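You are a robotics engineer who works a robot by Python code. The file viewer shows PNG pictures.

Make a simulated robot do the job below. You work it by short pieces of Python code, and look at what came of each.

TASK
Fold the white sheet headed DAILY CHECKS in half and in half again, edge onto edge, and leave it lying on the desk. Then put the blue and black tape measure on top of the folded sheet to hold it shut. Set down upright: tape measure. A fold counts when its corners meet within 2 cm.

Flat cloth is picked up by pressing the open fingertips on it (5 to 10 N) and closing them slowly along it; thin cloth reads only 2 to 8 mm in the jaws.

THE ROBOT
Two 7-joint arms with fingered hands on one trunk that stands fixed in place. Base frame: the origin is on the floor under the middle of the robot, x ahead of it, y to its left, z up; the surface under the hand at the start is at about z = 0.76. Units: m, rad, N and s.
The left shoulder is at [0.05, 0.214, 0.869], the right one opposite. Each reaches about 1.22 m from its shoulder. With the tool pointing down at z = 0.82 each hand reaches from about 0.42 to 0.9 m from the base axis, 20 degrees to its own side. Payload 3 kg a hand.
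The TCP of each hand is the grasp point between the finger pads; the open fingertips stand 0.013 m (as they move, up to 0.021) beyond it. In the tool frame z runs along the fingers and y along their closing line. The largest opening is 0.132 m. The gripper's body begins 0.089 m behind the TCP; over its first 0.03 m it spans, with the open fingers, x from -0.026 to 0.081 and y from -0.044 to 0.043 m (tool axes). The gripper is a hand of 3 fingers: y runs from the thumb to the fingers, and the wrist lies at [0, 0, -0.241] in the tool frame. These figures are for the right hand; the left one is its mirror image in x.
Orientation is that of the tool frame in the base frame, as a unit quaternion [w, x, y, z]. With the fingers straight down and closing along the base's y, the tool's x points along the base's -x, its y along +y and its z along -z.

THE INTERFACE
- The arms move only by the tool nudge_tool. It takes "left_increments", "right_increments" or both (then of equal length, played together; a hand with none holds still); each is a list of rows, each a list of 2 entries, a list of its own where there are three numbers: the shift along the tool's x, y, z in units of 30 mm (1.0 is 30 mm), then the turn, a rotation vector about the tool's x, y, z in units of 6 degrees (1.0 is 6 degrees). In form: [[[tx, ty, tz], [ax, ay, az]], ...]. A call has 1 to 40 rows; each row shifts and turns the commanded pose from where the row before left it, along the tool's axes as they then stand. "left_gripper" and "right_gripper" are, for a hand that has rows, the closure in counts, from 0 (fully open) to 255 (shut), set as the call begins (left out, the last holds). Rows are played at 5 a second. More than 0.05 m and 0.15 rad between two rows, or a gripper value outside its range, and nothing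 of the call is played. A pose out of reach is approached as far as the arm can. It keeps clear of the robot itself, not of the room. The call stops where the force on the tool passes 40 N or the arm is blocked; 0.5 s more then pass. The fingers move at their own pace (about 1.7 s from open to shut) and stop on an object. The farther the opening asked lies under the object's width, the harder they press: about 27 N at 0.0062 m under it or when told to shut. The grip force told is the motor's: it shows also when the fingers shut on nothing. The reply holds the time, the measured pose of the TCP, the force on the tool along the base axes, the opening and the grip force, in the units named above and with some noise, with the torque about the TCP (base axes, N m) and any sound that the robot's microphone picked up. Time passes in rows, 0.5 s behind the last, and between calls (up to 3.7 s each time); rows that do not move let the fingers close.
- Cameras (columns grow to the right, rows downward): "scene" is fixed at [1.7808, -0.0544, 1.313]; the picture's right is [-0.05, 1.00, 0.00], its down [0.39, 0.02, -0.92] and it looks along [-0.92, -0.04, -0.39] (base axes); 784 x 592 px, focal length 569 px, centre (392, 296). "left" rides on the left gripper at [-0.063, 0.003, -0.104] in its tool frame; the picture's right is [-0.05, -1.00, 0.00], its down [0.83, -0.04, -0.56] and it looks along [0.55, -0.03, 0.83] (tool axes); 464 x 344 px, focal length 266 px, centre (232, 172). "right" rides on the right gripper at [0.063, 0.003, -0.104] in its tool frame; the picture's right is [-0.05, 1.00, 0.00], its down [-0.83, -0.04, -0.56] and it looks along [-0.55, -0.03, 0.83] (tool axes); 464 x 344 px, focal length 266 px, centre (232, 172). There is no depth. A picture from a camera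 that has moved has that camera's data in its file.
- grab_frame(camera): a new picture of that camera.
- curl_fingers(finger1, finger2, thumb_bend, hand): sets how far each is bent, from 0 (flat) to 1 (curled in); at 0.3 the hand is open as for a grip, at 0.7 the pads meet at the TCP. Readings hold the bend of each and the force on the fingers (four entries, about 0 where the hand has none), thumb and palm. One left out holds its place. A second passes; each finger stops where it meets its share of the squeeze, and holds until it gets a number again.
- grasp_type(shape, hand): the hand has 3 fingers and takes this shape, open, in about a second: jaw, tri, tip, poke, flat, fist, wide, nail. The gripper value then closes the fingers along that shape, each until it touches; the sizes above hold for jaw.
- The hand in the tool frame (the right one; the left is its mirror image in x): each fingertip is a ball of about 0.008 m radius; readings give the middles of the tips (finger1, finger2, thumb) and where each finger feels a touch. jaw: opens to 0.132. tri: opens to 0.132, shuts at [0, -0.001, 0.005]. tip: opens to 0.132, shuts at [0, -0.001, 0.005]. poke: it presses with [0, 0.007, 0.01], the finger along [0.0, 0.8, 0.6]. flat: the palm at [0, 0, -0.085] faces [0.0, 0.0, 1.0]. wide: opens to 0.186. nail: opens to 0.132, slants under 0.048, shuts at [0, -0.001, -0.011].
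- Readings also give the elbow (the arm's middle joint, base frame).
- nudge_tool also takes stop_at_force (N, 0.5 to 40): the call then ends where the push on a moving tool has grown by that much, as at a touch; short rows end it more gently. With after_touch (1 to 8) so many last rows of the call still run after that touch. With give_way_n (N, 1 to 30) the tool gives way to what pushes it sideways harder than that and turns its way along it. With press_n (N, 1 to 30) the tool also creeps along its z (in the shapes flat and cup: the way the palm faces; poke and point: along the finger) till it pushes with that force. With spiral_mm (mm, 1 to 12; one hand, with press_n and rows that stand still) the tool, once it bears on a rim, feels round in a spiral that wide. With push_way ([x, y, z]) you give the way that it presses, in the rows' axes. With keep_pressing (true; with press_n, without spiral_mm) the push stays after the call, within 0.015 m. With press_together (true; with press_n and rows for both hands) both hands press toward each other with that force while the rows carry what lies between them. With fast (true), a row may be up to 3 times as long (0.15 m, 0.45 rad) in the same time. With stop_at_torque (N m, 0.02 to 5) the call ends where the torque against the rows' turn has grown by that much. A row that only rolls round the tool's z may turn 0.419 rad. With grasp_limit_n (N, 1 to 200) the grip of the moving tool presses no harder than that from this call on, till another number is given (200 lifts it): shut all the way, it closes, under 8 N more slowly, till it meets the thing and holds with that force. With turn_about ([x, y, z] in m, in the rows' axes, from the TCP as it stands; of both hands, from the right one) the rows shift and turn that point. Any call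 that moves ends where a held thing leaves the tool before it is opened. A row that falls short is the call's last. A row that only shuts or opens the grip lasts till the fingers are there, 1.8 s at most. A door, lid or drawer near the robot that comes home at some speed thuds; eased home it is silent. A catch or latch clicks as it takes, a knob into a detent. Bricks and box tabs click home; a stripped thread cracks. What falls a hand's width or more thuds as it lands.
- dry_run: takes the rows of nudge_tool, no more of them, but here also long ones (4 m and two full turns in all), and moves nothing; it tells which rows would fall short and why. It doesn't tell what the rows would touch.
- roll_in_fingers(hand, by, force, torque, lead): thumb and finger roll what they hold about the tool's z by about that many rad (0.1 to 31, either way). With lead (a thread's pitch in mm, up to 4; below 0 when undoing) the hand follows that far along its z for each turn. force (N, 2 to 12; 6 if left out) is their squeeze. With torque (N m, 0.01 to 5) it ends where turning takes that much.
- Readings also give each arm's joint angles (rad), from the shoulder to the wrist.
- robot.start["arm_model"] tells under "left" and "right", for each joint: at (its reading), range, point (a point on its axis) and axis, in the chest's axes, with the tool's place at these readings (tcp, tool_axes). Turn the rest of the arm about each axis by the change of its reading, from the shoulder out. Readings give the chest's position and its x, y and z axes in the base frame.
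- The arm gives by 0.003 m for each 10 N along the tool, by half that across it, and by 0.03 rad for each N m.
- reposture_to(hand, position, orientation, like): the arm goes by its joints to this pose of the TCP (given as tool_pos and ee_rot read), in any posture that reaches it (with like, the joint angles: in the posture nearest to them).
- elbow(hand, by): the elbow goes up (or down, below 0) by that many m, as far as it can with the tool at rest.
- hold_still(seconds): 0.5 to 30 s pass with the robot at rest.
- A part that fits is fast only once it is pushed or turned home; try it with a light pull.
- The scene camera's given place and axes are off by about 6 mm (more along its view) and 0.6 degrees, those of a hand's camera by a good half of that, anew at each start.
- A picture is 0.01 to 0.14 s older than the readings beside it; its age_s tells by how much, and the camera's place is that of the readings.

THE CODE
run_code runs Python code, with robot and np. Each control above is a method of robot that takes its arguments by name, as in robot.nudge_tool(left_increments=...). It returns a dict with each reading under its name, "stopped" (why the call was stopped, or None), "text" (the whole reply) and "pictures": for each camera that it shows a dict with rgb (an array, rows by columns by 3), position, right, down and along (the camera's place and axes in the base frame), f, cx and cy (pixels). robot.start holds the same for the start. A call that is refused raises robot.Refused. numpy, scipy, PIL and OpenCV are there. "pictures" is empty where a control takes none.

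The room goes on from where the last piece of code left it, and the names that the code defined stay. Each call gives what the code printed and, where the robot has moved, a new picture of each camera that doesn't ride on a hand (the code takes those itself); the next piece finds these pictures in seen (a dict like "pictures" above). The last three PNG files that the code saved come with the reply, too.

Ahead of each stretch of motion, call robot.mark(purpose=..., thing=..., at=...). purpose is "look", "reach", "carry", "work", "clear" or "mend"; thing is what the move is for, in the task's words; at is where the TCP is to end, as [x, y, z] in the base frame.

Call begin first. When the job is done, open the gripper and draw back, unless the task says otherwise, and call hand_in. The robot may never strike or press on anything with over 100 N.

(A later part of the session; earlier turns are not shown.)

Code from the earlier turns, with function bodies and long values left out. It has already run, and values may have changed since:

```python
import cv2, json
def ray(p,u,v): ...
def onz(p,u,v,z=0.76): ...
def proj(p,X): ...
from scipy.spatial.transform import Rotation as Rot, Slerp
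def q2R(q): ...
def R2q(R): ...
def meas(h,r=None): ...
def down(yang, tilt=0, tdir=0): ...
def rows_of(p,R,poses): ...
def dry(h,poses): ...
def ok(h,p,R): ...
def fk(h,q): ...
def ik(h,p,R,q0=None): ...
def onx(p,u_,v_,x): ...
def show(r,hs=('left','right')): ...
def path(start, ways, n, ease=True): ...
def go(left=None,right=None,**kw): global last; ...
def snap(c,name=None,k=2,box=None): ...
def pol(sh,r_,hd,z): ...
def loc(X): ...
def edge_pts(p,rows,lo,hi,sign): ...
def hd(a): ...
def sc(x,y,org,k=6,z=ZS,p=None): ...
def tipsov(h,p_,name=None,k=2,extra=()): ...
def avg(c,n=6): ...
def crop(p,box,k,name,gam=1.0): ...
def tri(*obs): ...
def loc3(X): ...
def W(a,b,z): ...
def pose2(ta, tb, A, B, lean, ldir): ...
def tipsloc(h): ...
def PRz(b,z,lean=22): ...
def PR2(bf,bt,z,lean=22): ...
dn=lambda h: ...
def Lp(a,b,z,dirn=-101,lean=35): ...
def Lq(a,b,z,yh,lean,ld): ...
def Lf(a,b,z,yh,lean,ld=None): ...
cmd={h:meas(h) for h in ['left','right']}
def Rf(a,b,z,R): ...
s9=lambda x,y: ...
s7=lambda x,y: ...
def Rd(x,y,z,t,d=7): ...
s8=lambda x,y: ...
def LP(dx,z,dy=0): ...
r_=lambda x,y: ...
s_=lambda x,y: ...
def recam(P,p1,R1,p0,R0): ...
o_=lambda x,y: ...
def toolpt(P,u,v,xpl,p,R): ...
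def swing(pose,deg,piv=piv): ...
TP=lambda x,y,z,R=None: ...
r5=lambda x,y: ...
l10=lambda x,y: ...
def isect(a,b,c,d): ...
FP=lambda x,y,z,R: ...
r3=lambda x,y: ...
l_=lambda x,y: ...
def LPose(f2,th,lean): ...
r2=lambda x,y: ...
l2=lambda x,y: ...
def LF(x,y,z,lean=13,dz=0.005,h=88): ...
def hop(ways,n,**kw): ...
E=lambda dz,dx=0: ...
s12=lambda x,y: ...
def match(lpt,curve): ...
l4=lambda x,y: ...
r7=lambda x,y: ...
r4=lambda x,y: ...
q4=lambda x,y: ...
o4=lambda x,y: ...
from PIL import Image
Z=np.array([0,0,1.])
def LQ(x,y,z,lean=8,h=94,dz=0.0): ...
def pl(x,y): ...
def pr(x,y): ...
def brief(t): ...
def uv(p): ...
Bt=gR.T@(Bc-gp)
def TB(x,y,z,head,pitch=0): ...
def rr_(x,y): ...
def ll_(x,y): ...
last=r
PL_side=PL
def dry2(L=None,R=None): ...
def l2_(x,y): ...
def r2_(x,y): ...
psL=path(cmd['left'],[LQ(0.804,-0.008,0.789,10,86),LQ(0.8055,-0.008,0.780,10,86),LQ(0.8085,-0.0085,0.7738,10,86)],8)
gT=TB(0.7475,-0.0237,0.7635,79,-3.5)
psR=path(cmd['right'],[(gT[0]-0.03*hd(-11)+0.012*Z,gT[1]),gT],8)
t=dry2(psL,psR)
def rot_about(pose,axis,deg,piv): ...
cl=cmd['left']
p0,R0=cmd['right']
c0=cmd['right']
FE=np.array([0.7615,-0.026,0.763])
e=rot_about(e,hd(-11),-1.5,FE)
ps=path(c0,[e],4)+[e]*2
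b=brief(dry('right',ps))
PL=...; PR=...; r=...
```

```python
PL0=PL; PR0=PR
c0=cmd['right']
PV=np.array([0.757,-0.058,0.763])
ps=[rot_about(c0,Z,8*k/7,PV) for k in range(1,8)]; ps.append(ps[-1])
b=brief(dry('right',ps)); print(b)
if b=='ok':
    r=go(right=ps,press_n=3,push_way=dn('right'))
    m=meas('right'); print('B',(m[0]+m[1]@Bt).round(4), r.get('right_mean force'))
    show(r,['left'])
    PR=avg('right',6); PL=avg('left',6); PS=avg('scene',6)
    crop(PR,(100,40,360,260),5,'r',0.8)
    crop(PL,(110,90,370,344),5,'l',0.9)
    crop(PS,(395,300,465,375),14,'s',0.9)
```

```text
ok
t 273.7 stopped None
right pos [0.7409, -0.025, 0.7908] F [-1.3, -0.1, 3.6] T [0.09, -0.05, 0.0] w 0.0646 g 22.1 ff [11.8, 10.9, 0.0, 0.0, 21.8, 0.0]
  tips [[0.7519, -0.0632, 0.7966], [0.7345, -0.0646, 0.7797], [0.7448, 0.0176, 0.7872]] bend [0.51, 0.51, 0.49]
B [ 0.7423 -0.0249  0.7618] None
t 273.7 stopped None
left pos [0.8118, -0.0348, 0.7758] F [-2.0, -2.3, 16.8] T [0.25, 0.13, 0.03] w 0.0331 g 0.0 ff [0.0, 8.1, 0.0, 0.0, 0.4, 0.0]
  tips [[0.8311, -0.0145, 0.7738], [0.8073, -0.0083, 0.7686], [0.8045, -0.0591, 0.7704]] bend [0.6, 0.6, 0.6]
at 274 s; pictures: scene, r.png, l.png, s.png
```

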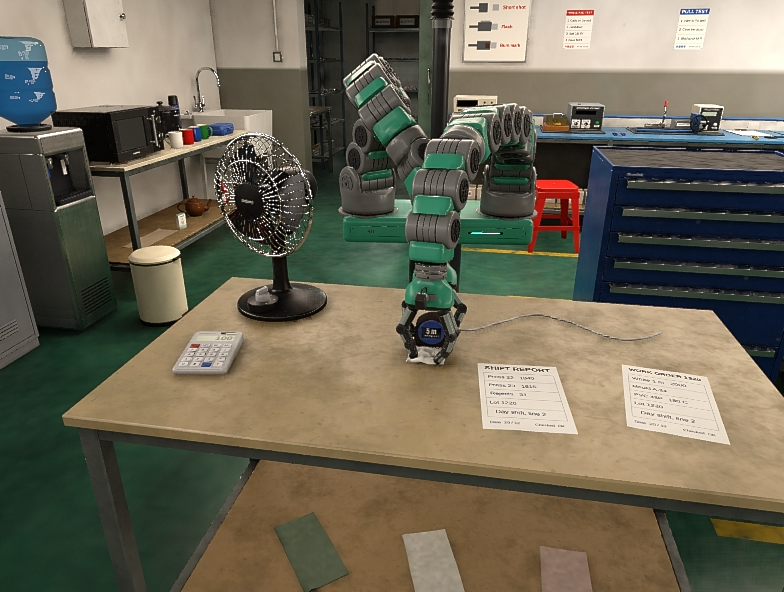

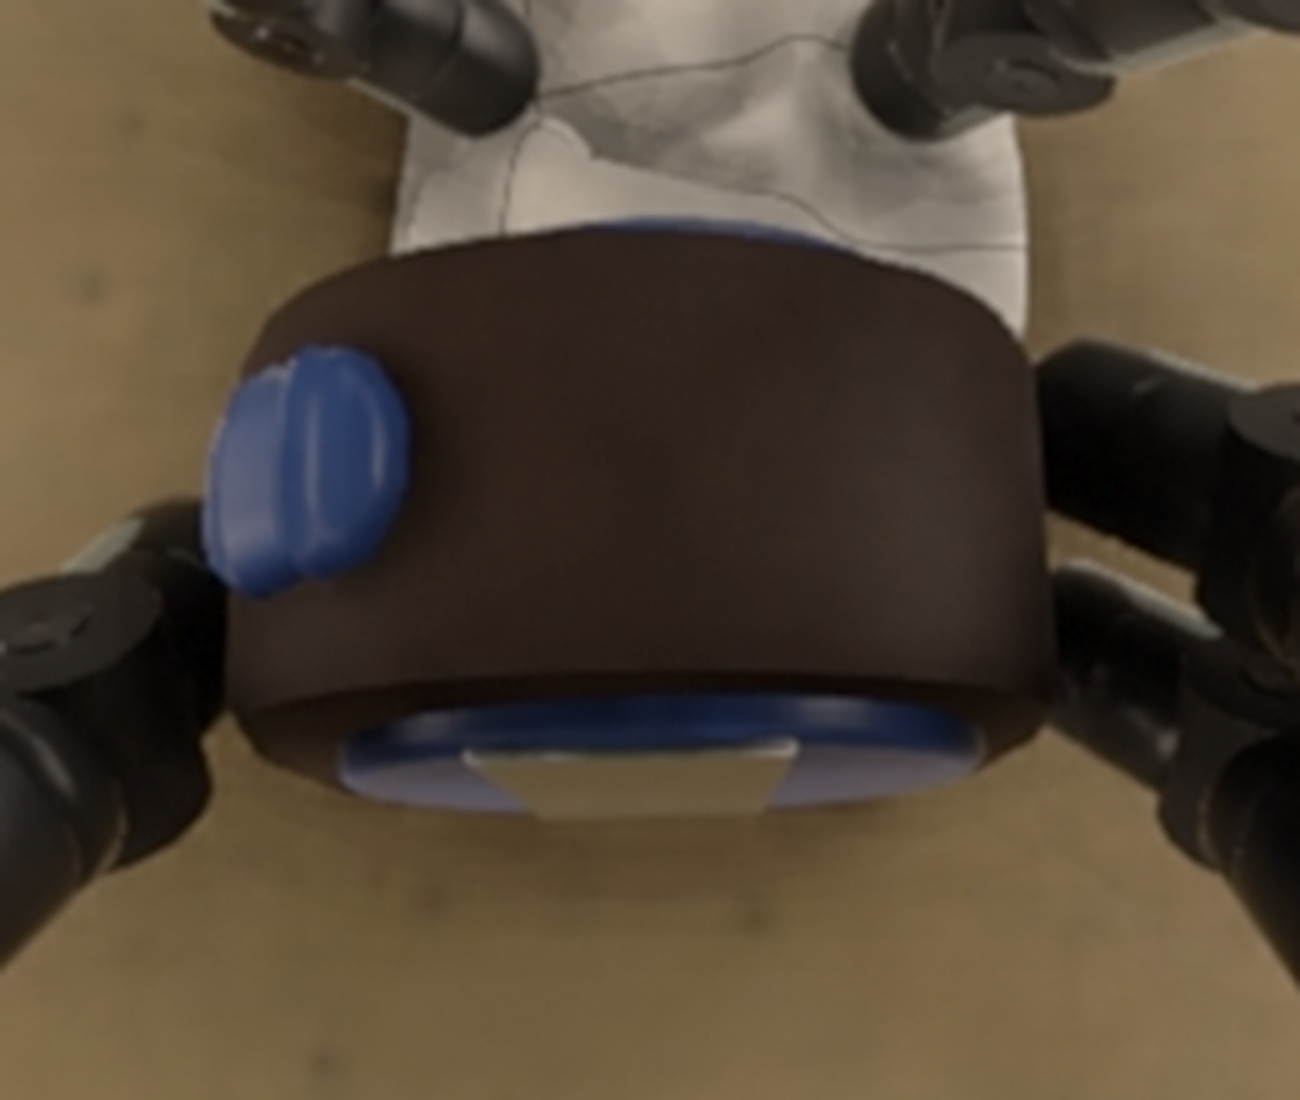

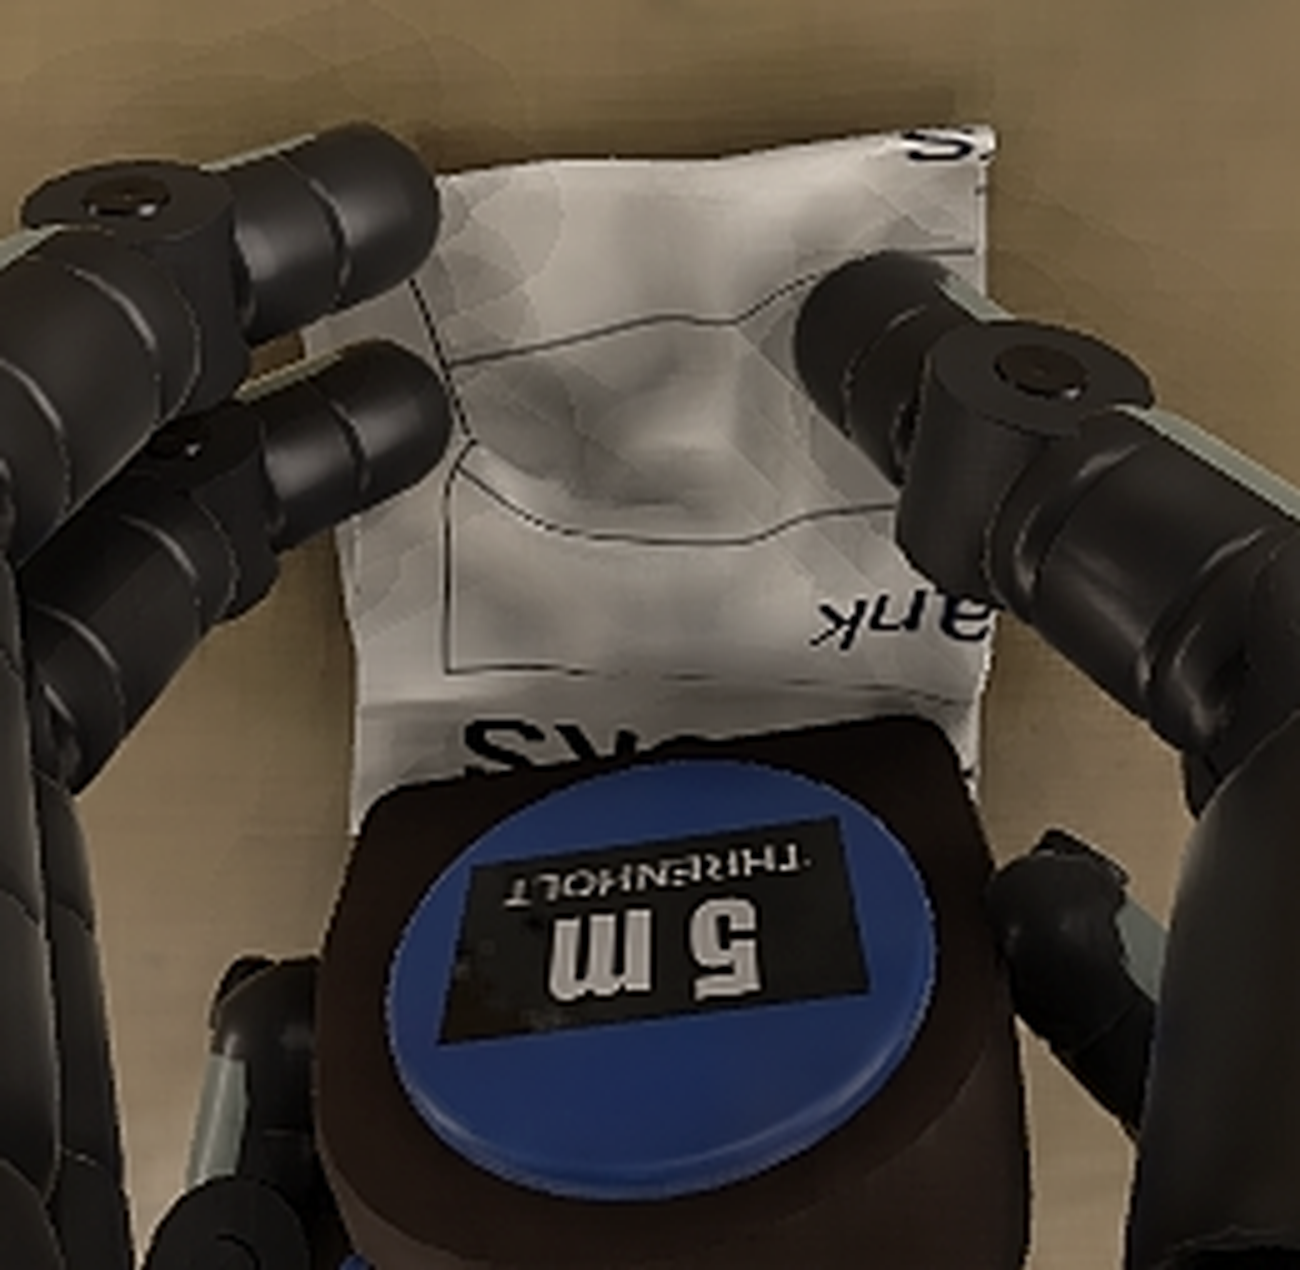

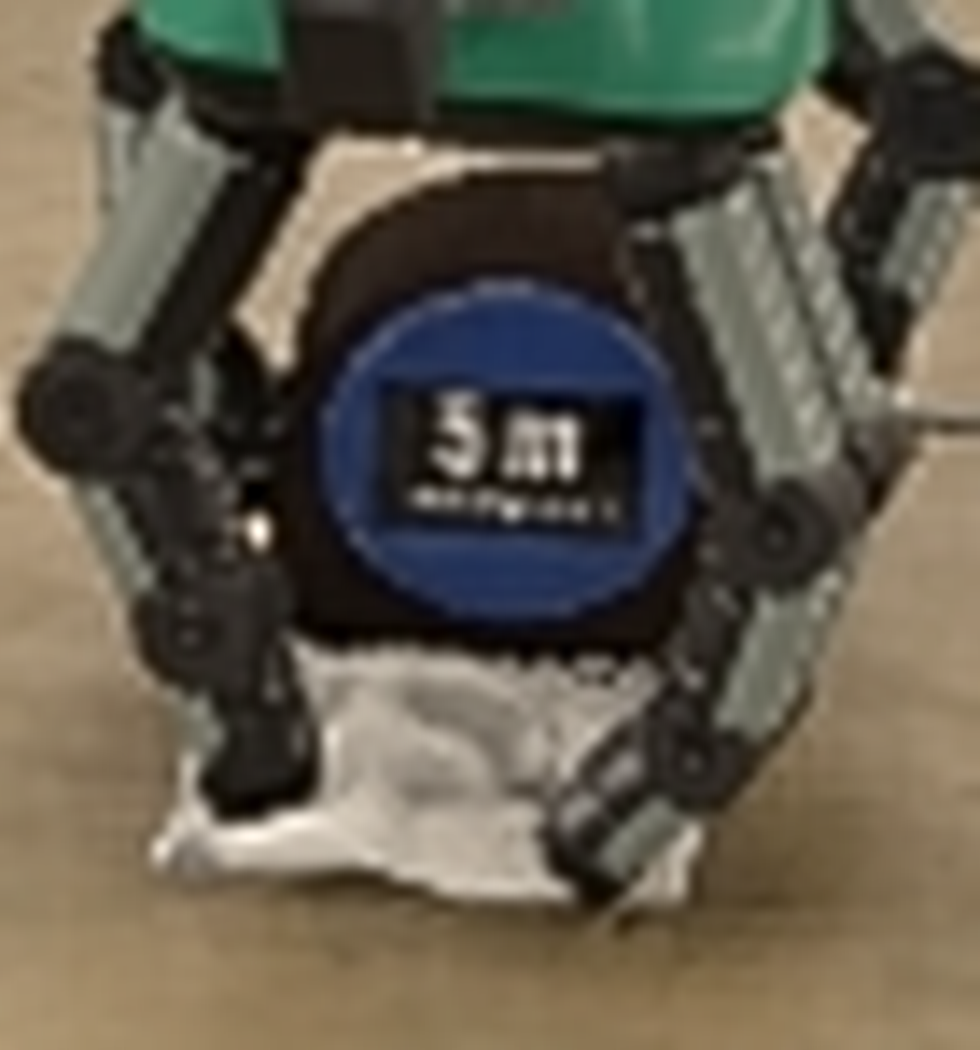

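```python
for nm,p_ in [('corner',(350,833)),('edge',(358,705)),('edge2',(352,600)),('x3',(447,671)),('x2',(462,468)),('frame top r',(975,706)),('frame top m',(700,678)),('S top',(492,720)),('crease edge',(980,795))]:
    print(nm,[onz(PL,*pl(*p_),z).round(4).tolist() for z in (0.762,0.766)])
crop(PL,(165,215,245,275),16,'l',0.9)
# flat sheet for reference: top view of the header from the first picture
def topview(P,cx,cy,z,half=0.07,n=700):
    xs=cx+half-np.arange(n)/n*2*half; ys=cy+half-np.arange(n)/n*2*half
    Xg,Yg=np.meshgrid(xs,ys,indexing='ij'); D=np.stack([Xg,Yg,np.full_like(Xg,z)],-1)-np.array(P['position'])
    w_=D@np.array(P['along']); uu=P['cx']+P['f']*(D@np.array(P['right']))/w_; vv=P['cy']+P['f']*(D@np.array(P['down']))/w_
    im_=cv2.remap(P['rgb'].astype('float32'),(uu-0.5).astype('float32'),(vv-0.5).astype('float32'),cv2.INTER_CUBIC)
    im_=np.clip(im_,0,255).astype('uint8').copy()
    for k in np.arange(np.ceil((cx-half)*100),(cx+half)*100):
        j=int((cx+half-k/100)/(2*half)*n); cv2.line(im_,(0,j),(12,j),(255,0,0),1); cv2.putText(im_,'%d'%k,(14,j+4),0,0.4,(255,0,0),1)
    for k in np.arange(np.ceil((cy-half)*100),(cy+half)*100):
        j=int((cy+half-k/100)/(2*half)*n); cv2.line(im_,(j,0),(j,12),(255,0,0),1); cv2.putText(im_,'%d'%k,(j-8,24),0,0.4,(255,0,0),1)
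    return im_
Image.fromarray(np.hstack([topview(PL,0.775,-0.025,0.763),topview(PL_side,0.775,-0.025,0.763)])).save('top.png')
```

```text
corner [[0.7532, 0.0132, 0.762], [0.7564, 0.0113, 0.766]]
edge [[0.771, 0.0063, 0.762], [0.7736, 0.0047, 0.766]]
edge2 [[0.7847, 0.0026, 0.762], [0.7869, 0.001, 0.766]]
x3 [[0.7732, -0.0051, 0.762], [0.7757, -0.0064, 0.766]]
x2 [[0.7977, -0.0141, 0.762], [0.7994, -0.0151, 0.766]]
frame top r [[0.7548, -0.0632, 0.762], [0.7579, -0.0627, 0.766]]
frame top m [[0.7657, -0.0332, 0.762], [0.7684, -0.0336, 0.766]]
S top [[0.7654, -0.0083, 0.762], [0.7682, -0.0095, 0.766]]
crease edge [[0.7419, -0.0621, 0.762], [0.7454, -0.0616, 0.766]]
at 274 s; pictures: l.png, top.png
```

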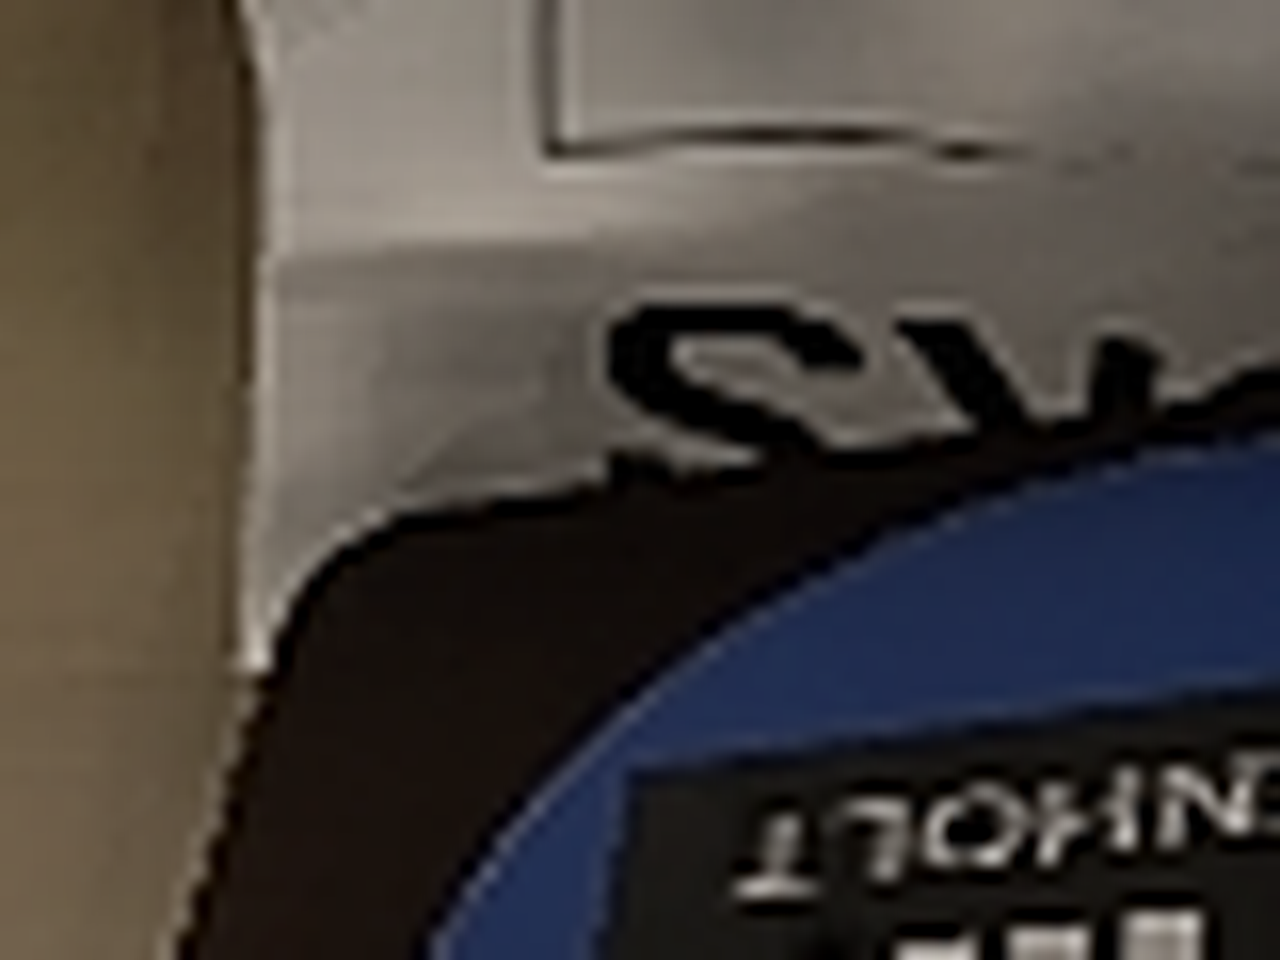

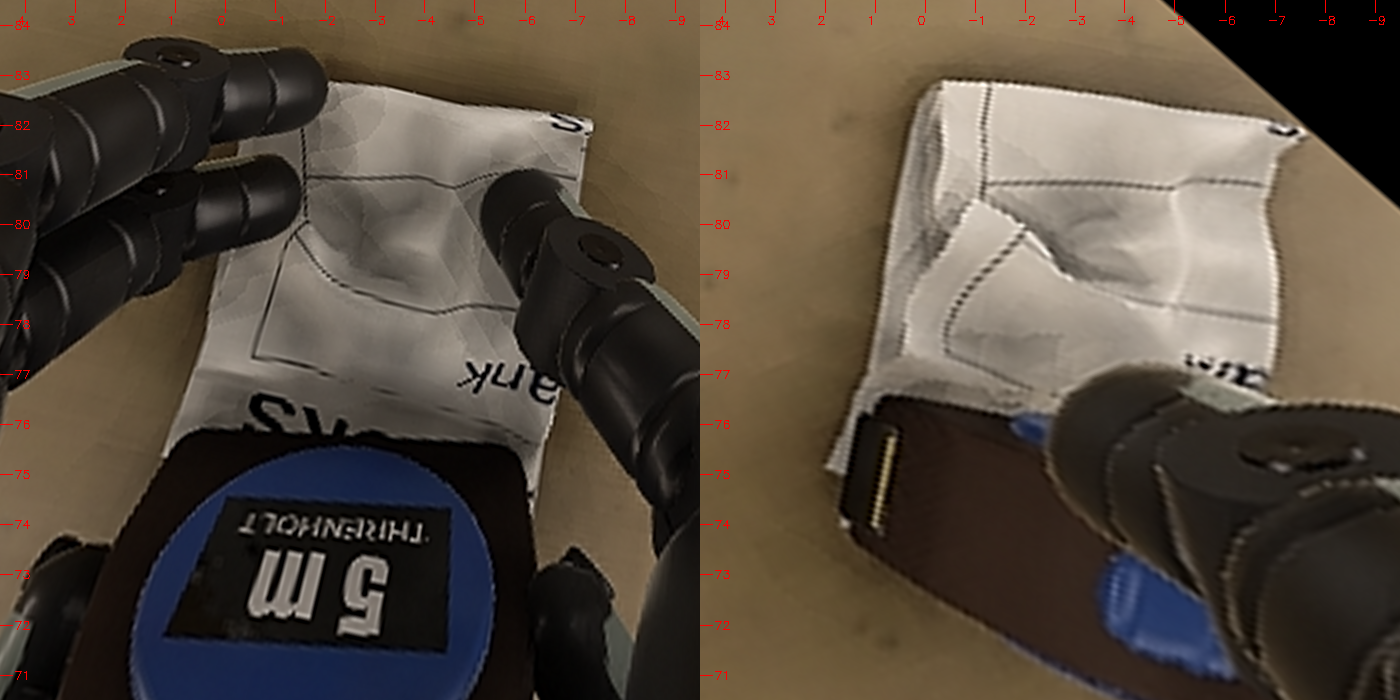

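```python
cmd['right']=meas('right')
def TB2(x,y,z,head,pitch,roll=0):
    e_=TB(x,y,z,head,pitch); return rot_about(e_,hd(head-90),roll,[x,y,z])
m=meas('right'); print((m[0]+m[1]@Bt).round(4))
ways=[TB2(0.7425,-0.025,0.767,87,1,-1.5),TB2(0.7495,-0.0245,0.769,84.5,-3,-2),TB2(0.7522,-0.0245,0.7665,83,-6,-2.5)]
ps=path(cmd['right'],ways,7)
b=brief(dry('right',ps)); print(b)
robot.mark(purpose='mend',thing='blue and black tape measure',at=ways[-1][0].round(3).tolist())
if b=='ok':
    r=go(right=ps,grasp_limit_n=30)
    r=go(right=[cmd['right']]*6,press_n=6,push_way=dn('right'),keep_pressing=True)
    m=meas('right'); print('B',(m[0]+m[1]@Bt).round(4), r.get('right_mean force'))
    show(r,['left'])
    PR=avg('right',6); PL=avg('left',6); PS=avg('scene',6)
    crop(PR,(100,40,360,260),5,'r',0.8)
    crop(PL,(110,90,370,344),5,'l',0.9)
```

```text
[ 0.7423 -0.0249  0.7618]
ok
t 275.6 stopped None
right pos [0.7479, -0.0232, 0.7931] F [-0.3, 0.1, -0.7] T [0.02, 0.04, -0.04] w 0.0642 g 27.2 ff [12.6, 12.6, 0.0, 0.0, 25.4, 0.0]
  tips [[0.7548, -0.0618, 0.802], [0.7404, -0.0627, 0.7824], [0.7557, 0.0188, 0.7888]] bend [0.52, 0.51, 0.49]
t 277.0 stopped None
right pos [0.749, -0.0224, 0.7925] F [0.6, -0.5, 3.2] T [0.12, 0.02, -0.02] w 0.0642 g 26.7 ff [12.9, 12.8, 0.1, 0.1, 25.9, 0.0]
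  tips [[0.7558, -0.061, 0.8013], [0.7414, -0.0619, 0.7816], [0.7569, 0.0196, 0.7884]] bend [0.52, 0.51, 0.49]
B [ 0.7552 -0.0236  0.7642] [0.62, 0.05, 2.5]
t 277.0 stopped None
left pos [0.8117, -0.0351, 0.776] F [-1.4, -2.0, 15.9] T [0.37, 0.12, 0.07] w 0.0334 g 0.1 ff [0.1, 9.5, 0.0, 0.0, 0.0, 0.1]
  tips [[0.831, -0.0148, 0.774], [0.809, -0.0075, 0.7695], [0.8045, -0.0594, 0.7705]] bend [0.6, 0.6, 0.6]
at 277 s; pictures: scene, r.png, l.png
```

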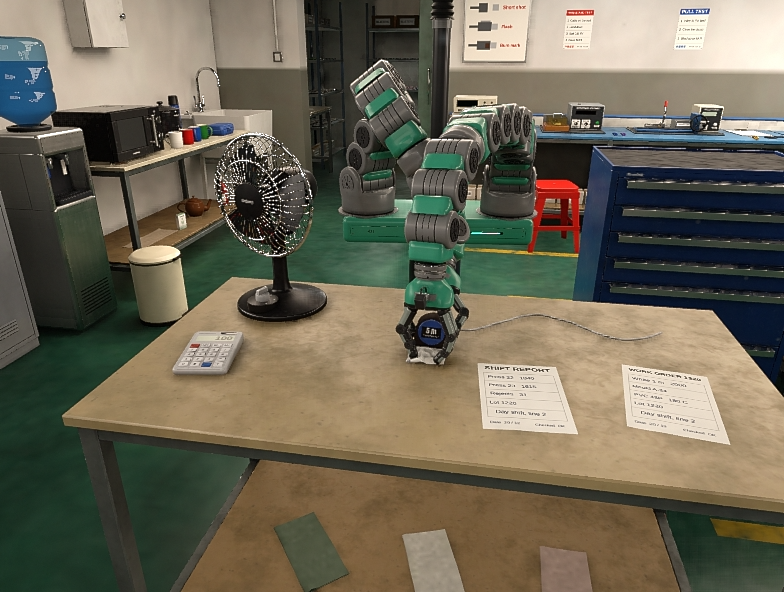

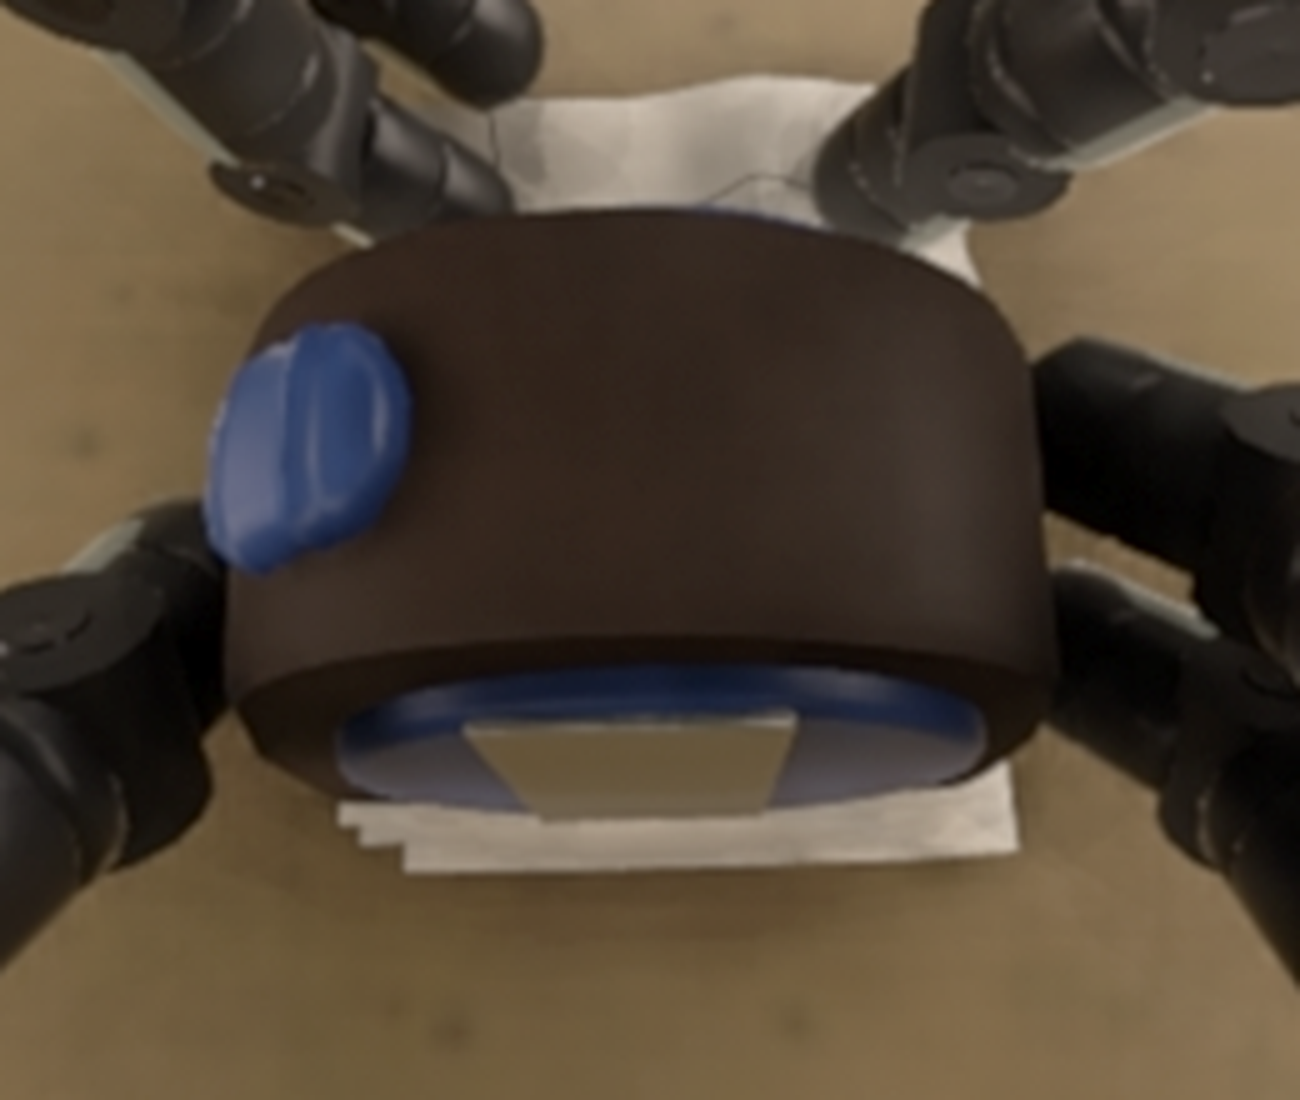

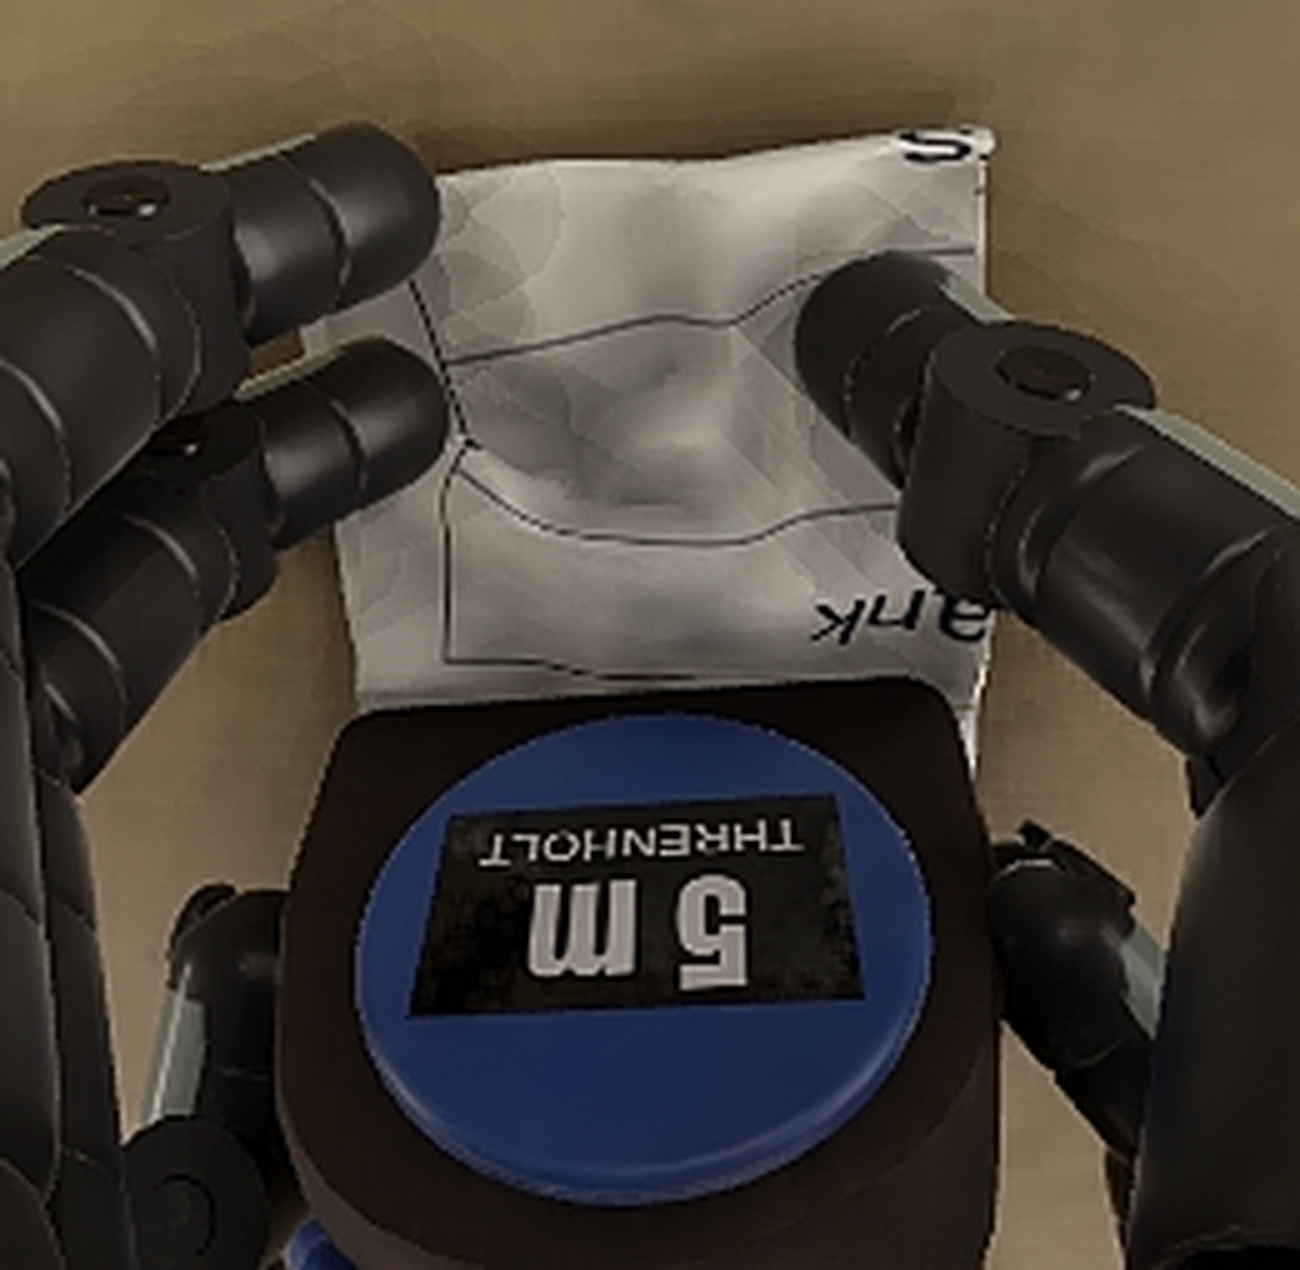

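```python
def r3_(x,y): return (100+x/5,40+y/5)
for nm,p_,z in [('foot',(338,826),0.761),('leaf',(360,846),0.762),('inner',(403,870),0.763),('crease',(1019,850),0.764),('near edge +y',(345,802),0.762),('near edge -y',(950,790),0.765)]:
    print(nm,onz(PR,*r3_(*p_),z).round(4))
c0=cmd['right']
e=(c0[0]-0.0045*hd(-7)-0.001*hd(83),c0[1])
r=go(right=path(c0,[e],4)+[e]*2,press_n=6,push_way=dn('right'),keep_pressing=True)
m=meas('right'); print('B',(m[0]+m[1]@Bt).round(4), r.get('right_mean force'))
PR=avg('right',6); PL=avg('left',6)
crop(PR,(100,40,360,260),5,'r',0.8)
crop(PL,(110,90,370,344),5,'l',0.9)
```

```text
foot [0.7392 0.0136 0.761 ]
leaf [0.7364 0.0112 0.762 ]
inner [0.7329 0.0067 0.763 ]
crease [ 0.7251 -0.0589  0.764 ]
near edge +y [0.7415 0.0125 0.762 ]
near edge -y [ 0.7324 -0.0527  0.765 ]
t 278.5 stopped None
right pos [0.7428, -0.023, 0.7907] F [1.2, 0.3, 2.9] T [0.15, 0.04, -0.05] w 0.0641 g 26.5 ff [12.6, 12.8, 0.0, 0.0, 26.3, 0.1]
  tips [[0.7497, -0.0616, 0.7994], [0.7353, -0.0625, 0.7798], [0.7506, 0.019, 0.7866]] bend [0.52, 0.51, 0.49]
B [ 0.749  -0.0242  0.7624] [0.93, 0.46, 3.76]
at 279 s; pictures: scene, r.png, l.png
```

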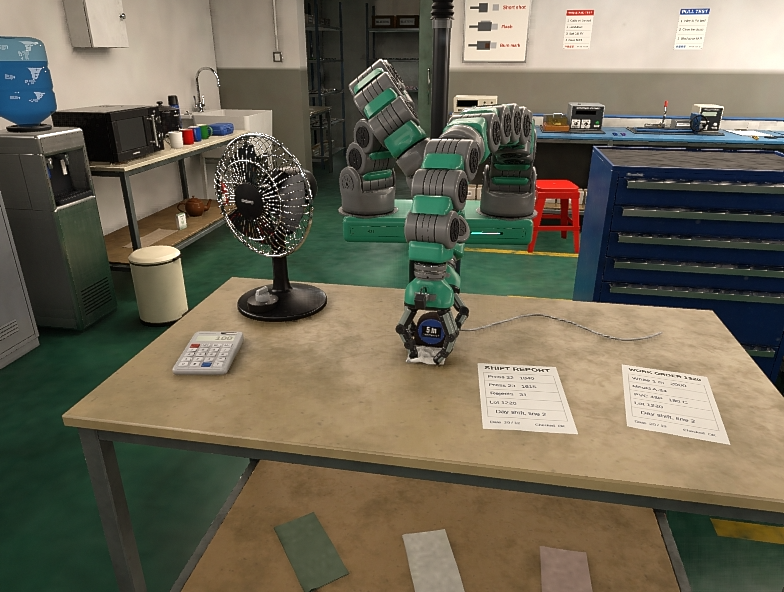

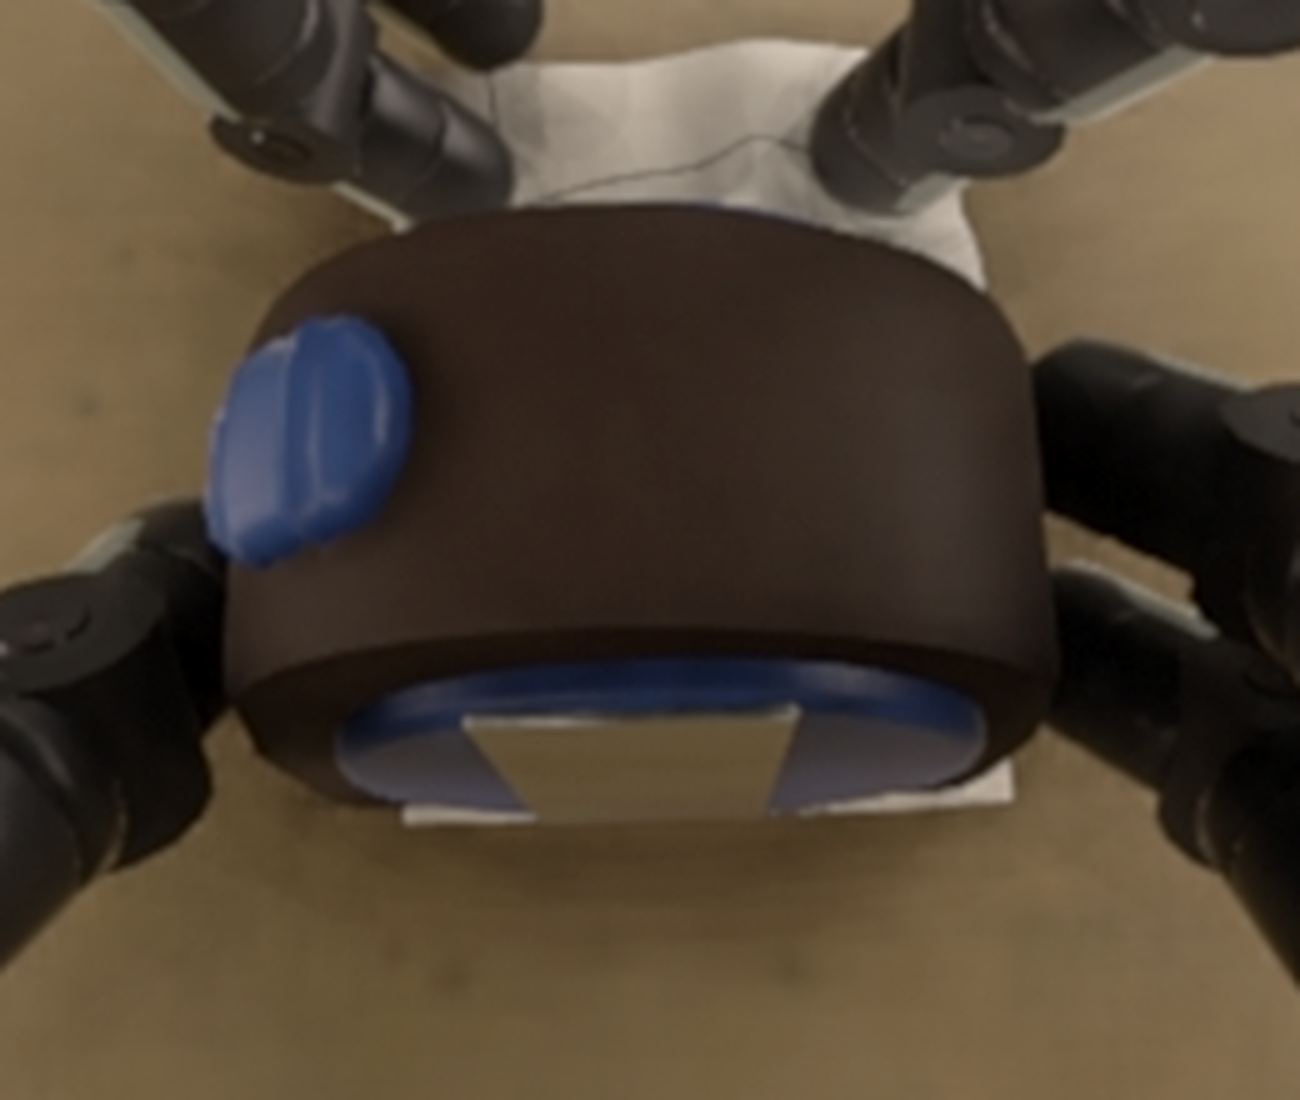

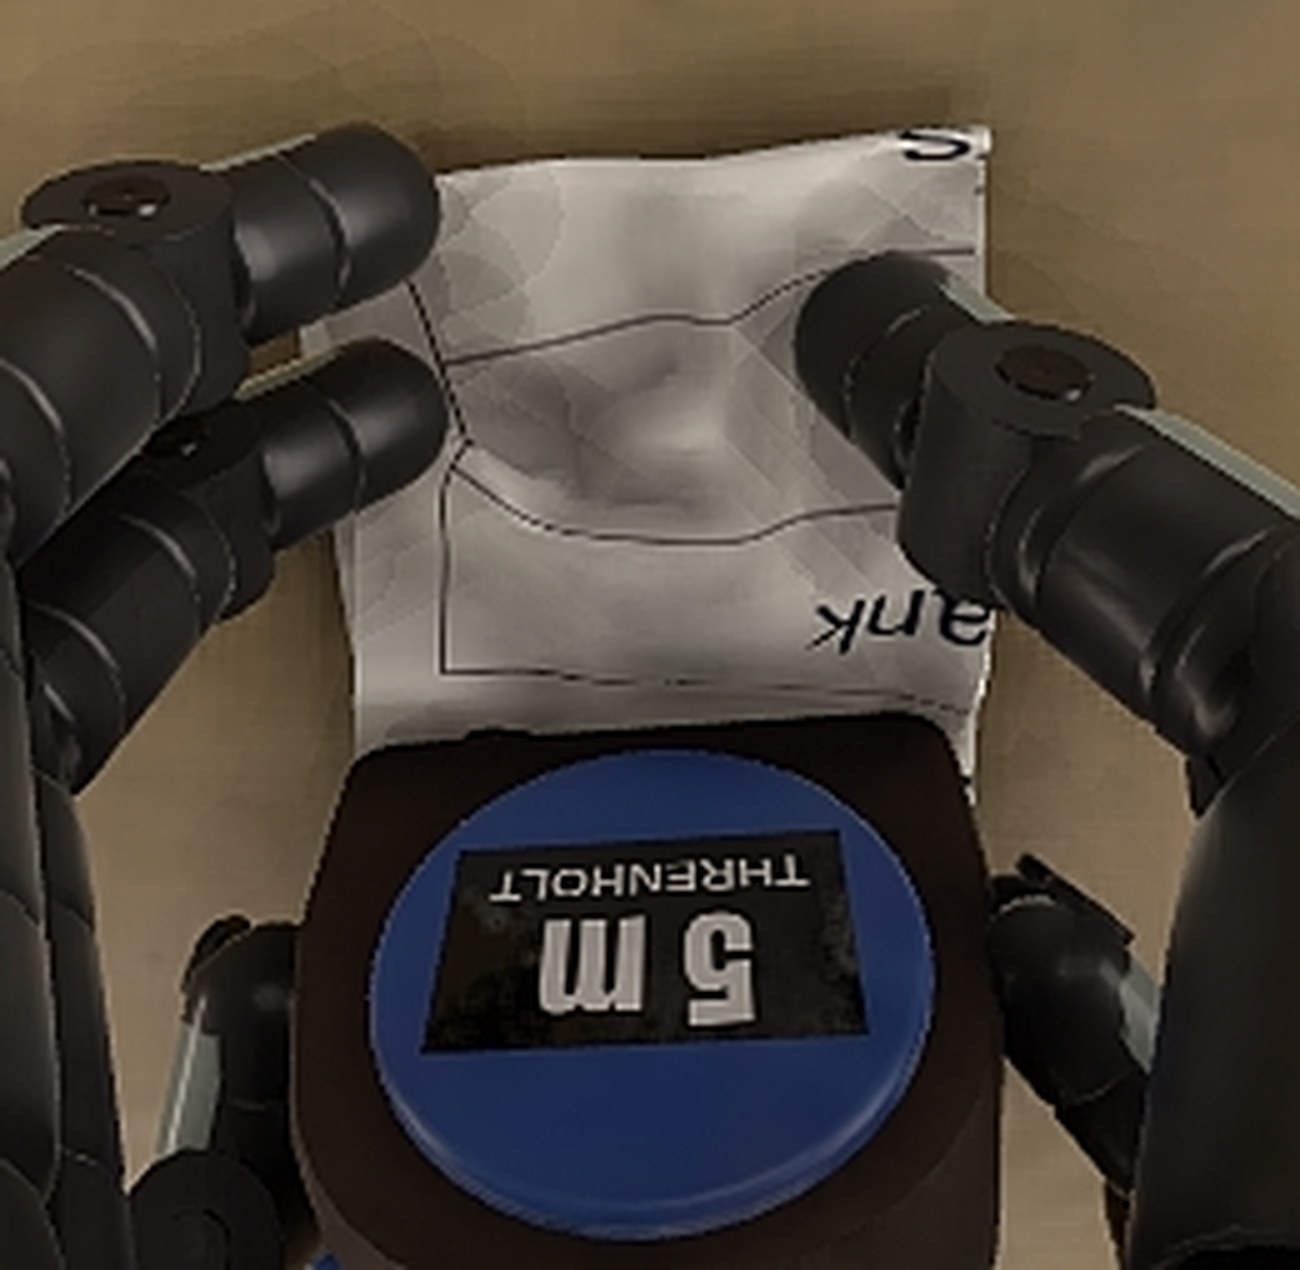

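```python
m=meas('left'); cmd['left']=(m[0]-np.array([0,0,0.005]),m[1])
e=LQ(0.8195,-0.007,0.782,13,84,0.008)
ways=[(m[0]+np.array([0.001,0,0.006]),m[1]),LQ(0.814,-0.007,0.784,12,85,0.005),e]
print(brief(dry('left',path(cmd['left'],ways,7))))
robot.mark(purpose='mend',thing='white sheet headed DAILY CHECKS',at=[0.795,-0.031,0.782])
r=hop(ways,7)
show(last,['right'])
PR=avg('right',6); PL=avg('left',6); PS=avg('scene',6)
crop(PR,(100,20,360,240),5,'r',0.8)
crop(PL,(110,90,370,344),5,'l',0.9)
crop(PS,(395,300,465,375),14,'s',0.9)
```

```text
ok
t 280.3 stopped None
left pos [0.8217, -0.031, 0.7908] F [-0.8, 0.4, 0.2] T [-0.02, 0.01, 0.01] w 0.0329 g 0.1 ff [0.0, 0.1, 0.0, 0.0, 0.0, 0.1]
  tips [[0.8418, -0.0119, 0.7866], [0.8203, -0.0045, 0.7803], [0.8147, -0.0556, 0.7887]] bend [0.6, 0.6, 0.6]
t 280.3 stopped None
right pos [0.7424, -0.0228, 0.7905] F [0.8, -0.4, 4.2] T [0.18, 0.05, 0.02] w 0.0641 g 26.5 ff [12.8, 13.0, 0.0, 0.0, 26.0, 0.0]
  tips [[0.7494, -0.0614, 0.7992], [0.7349, -0.0623, 0.7796], [0.7502, 0.0192, 0.7864]] bend [0.51, 0.51, 0.49]
at 280 s; pictures: scene, r.png, l.png, s.png
```

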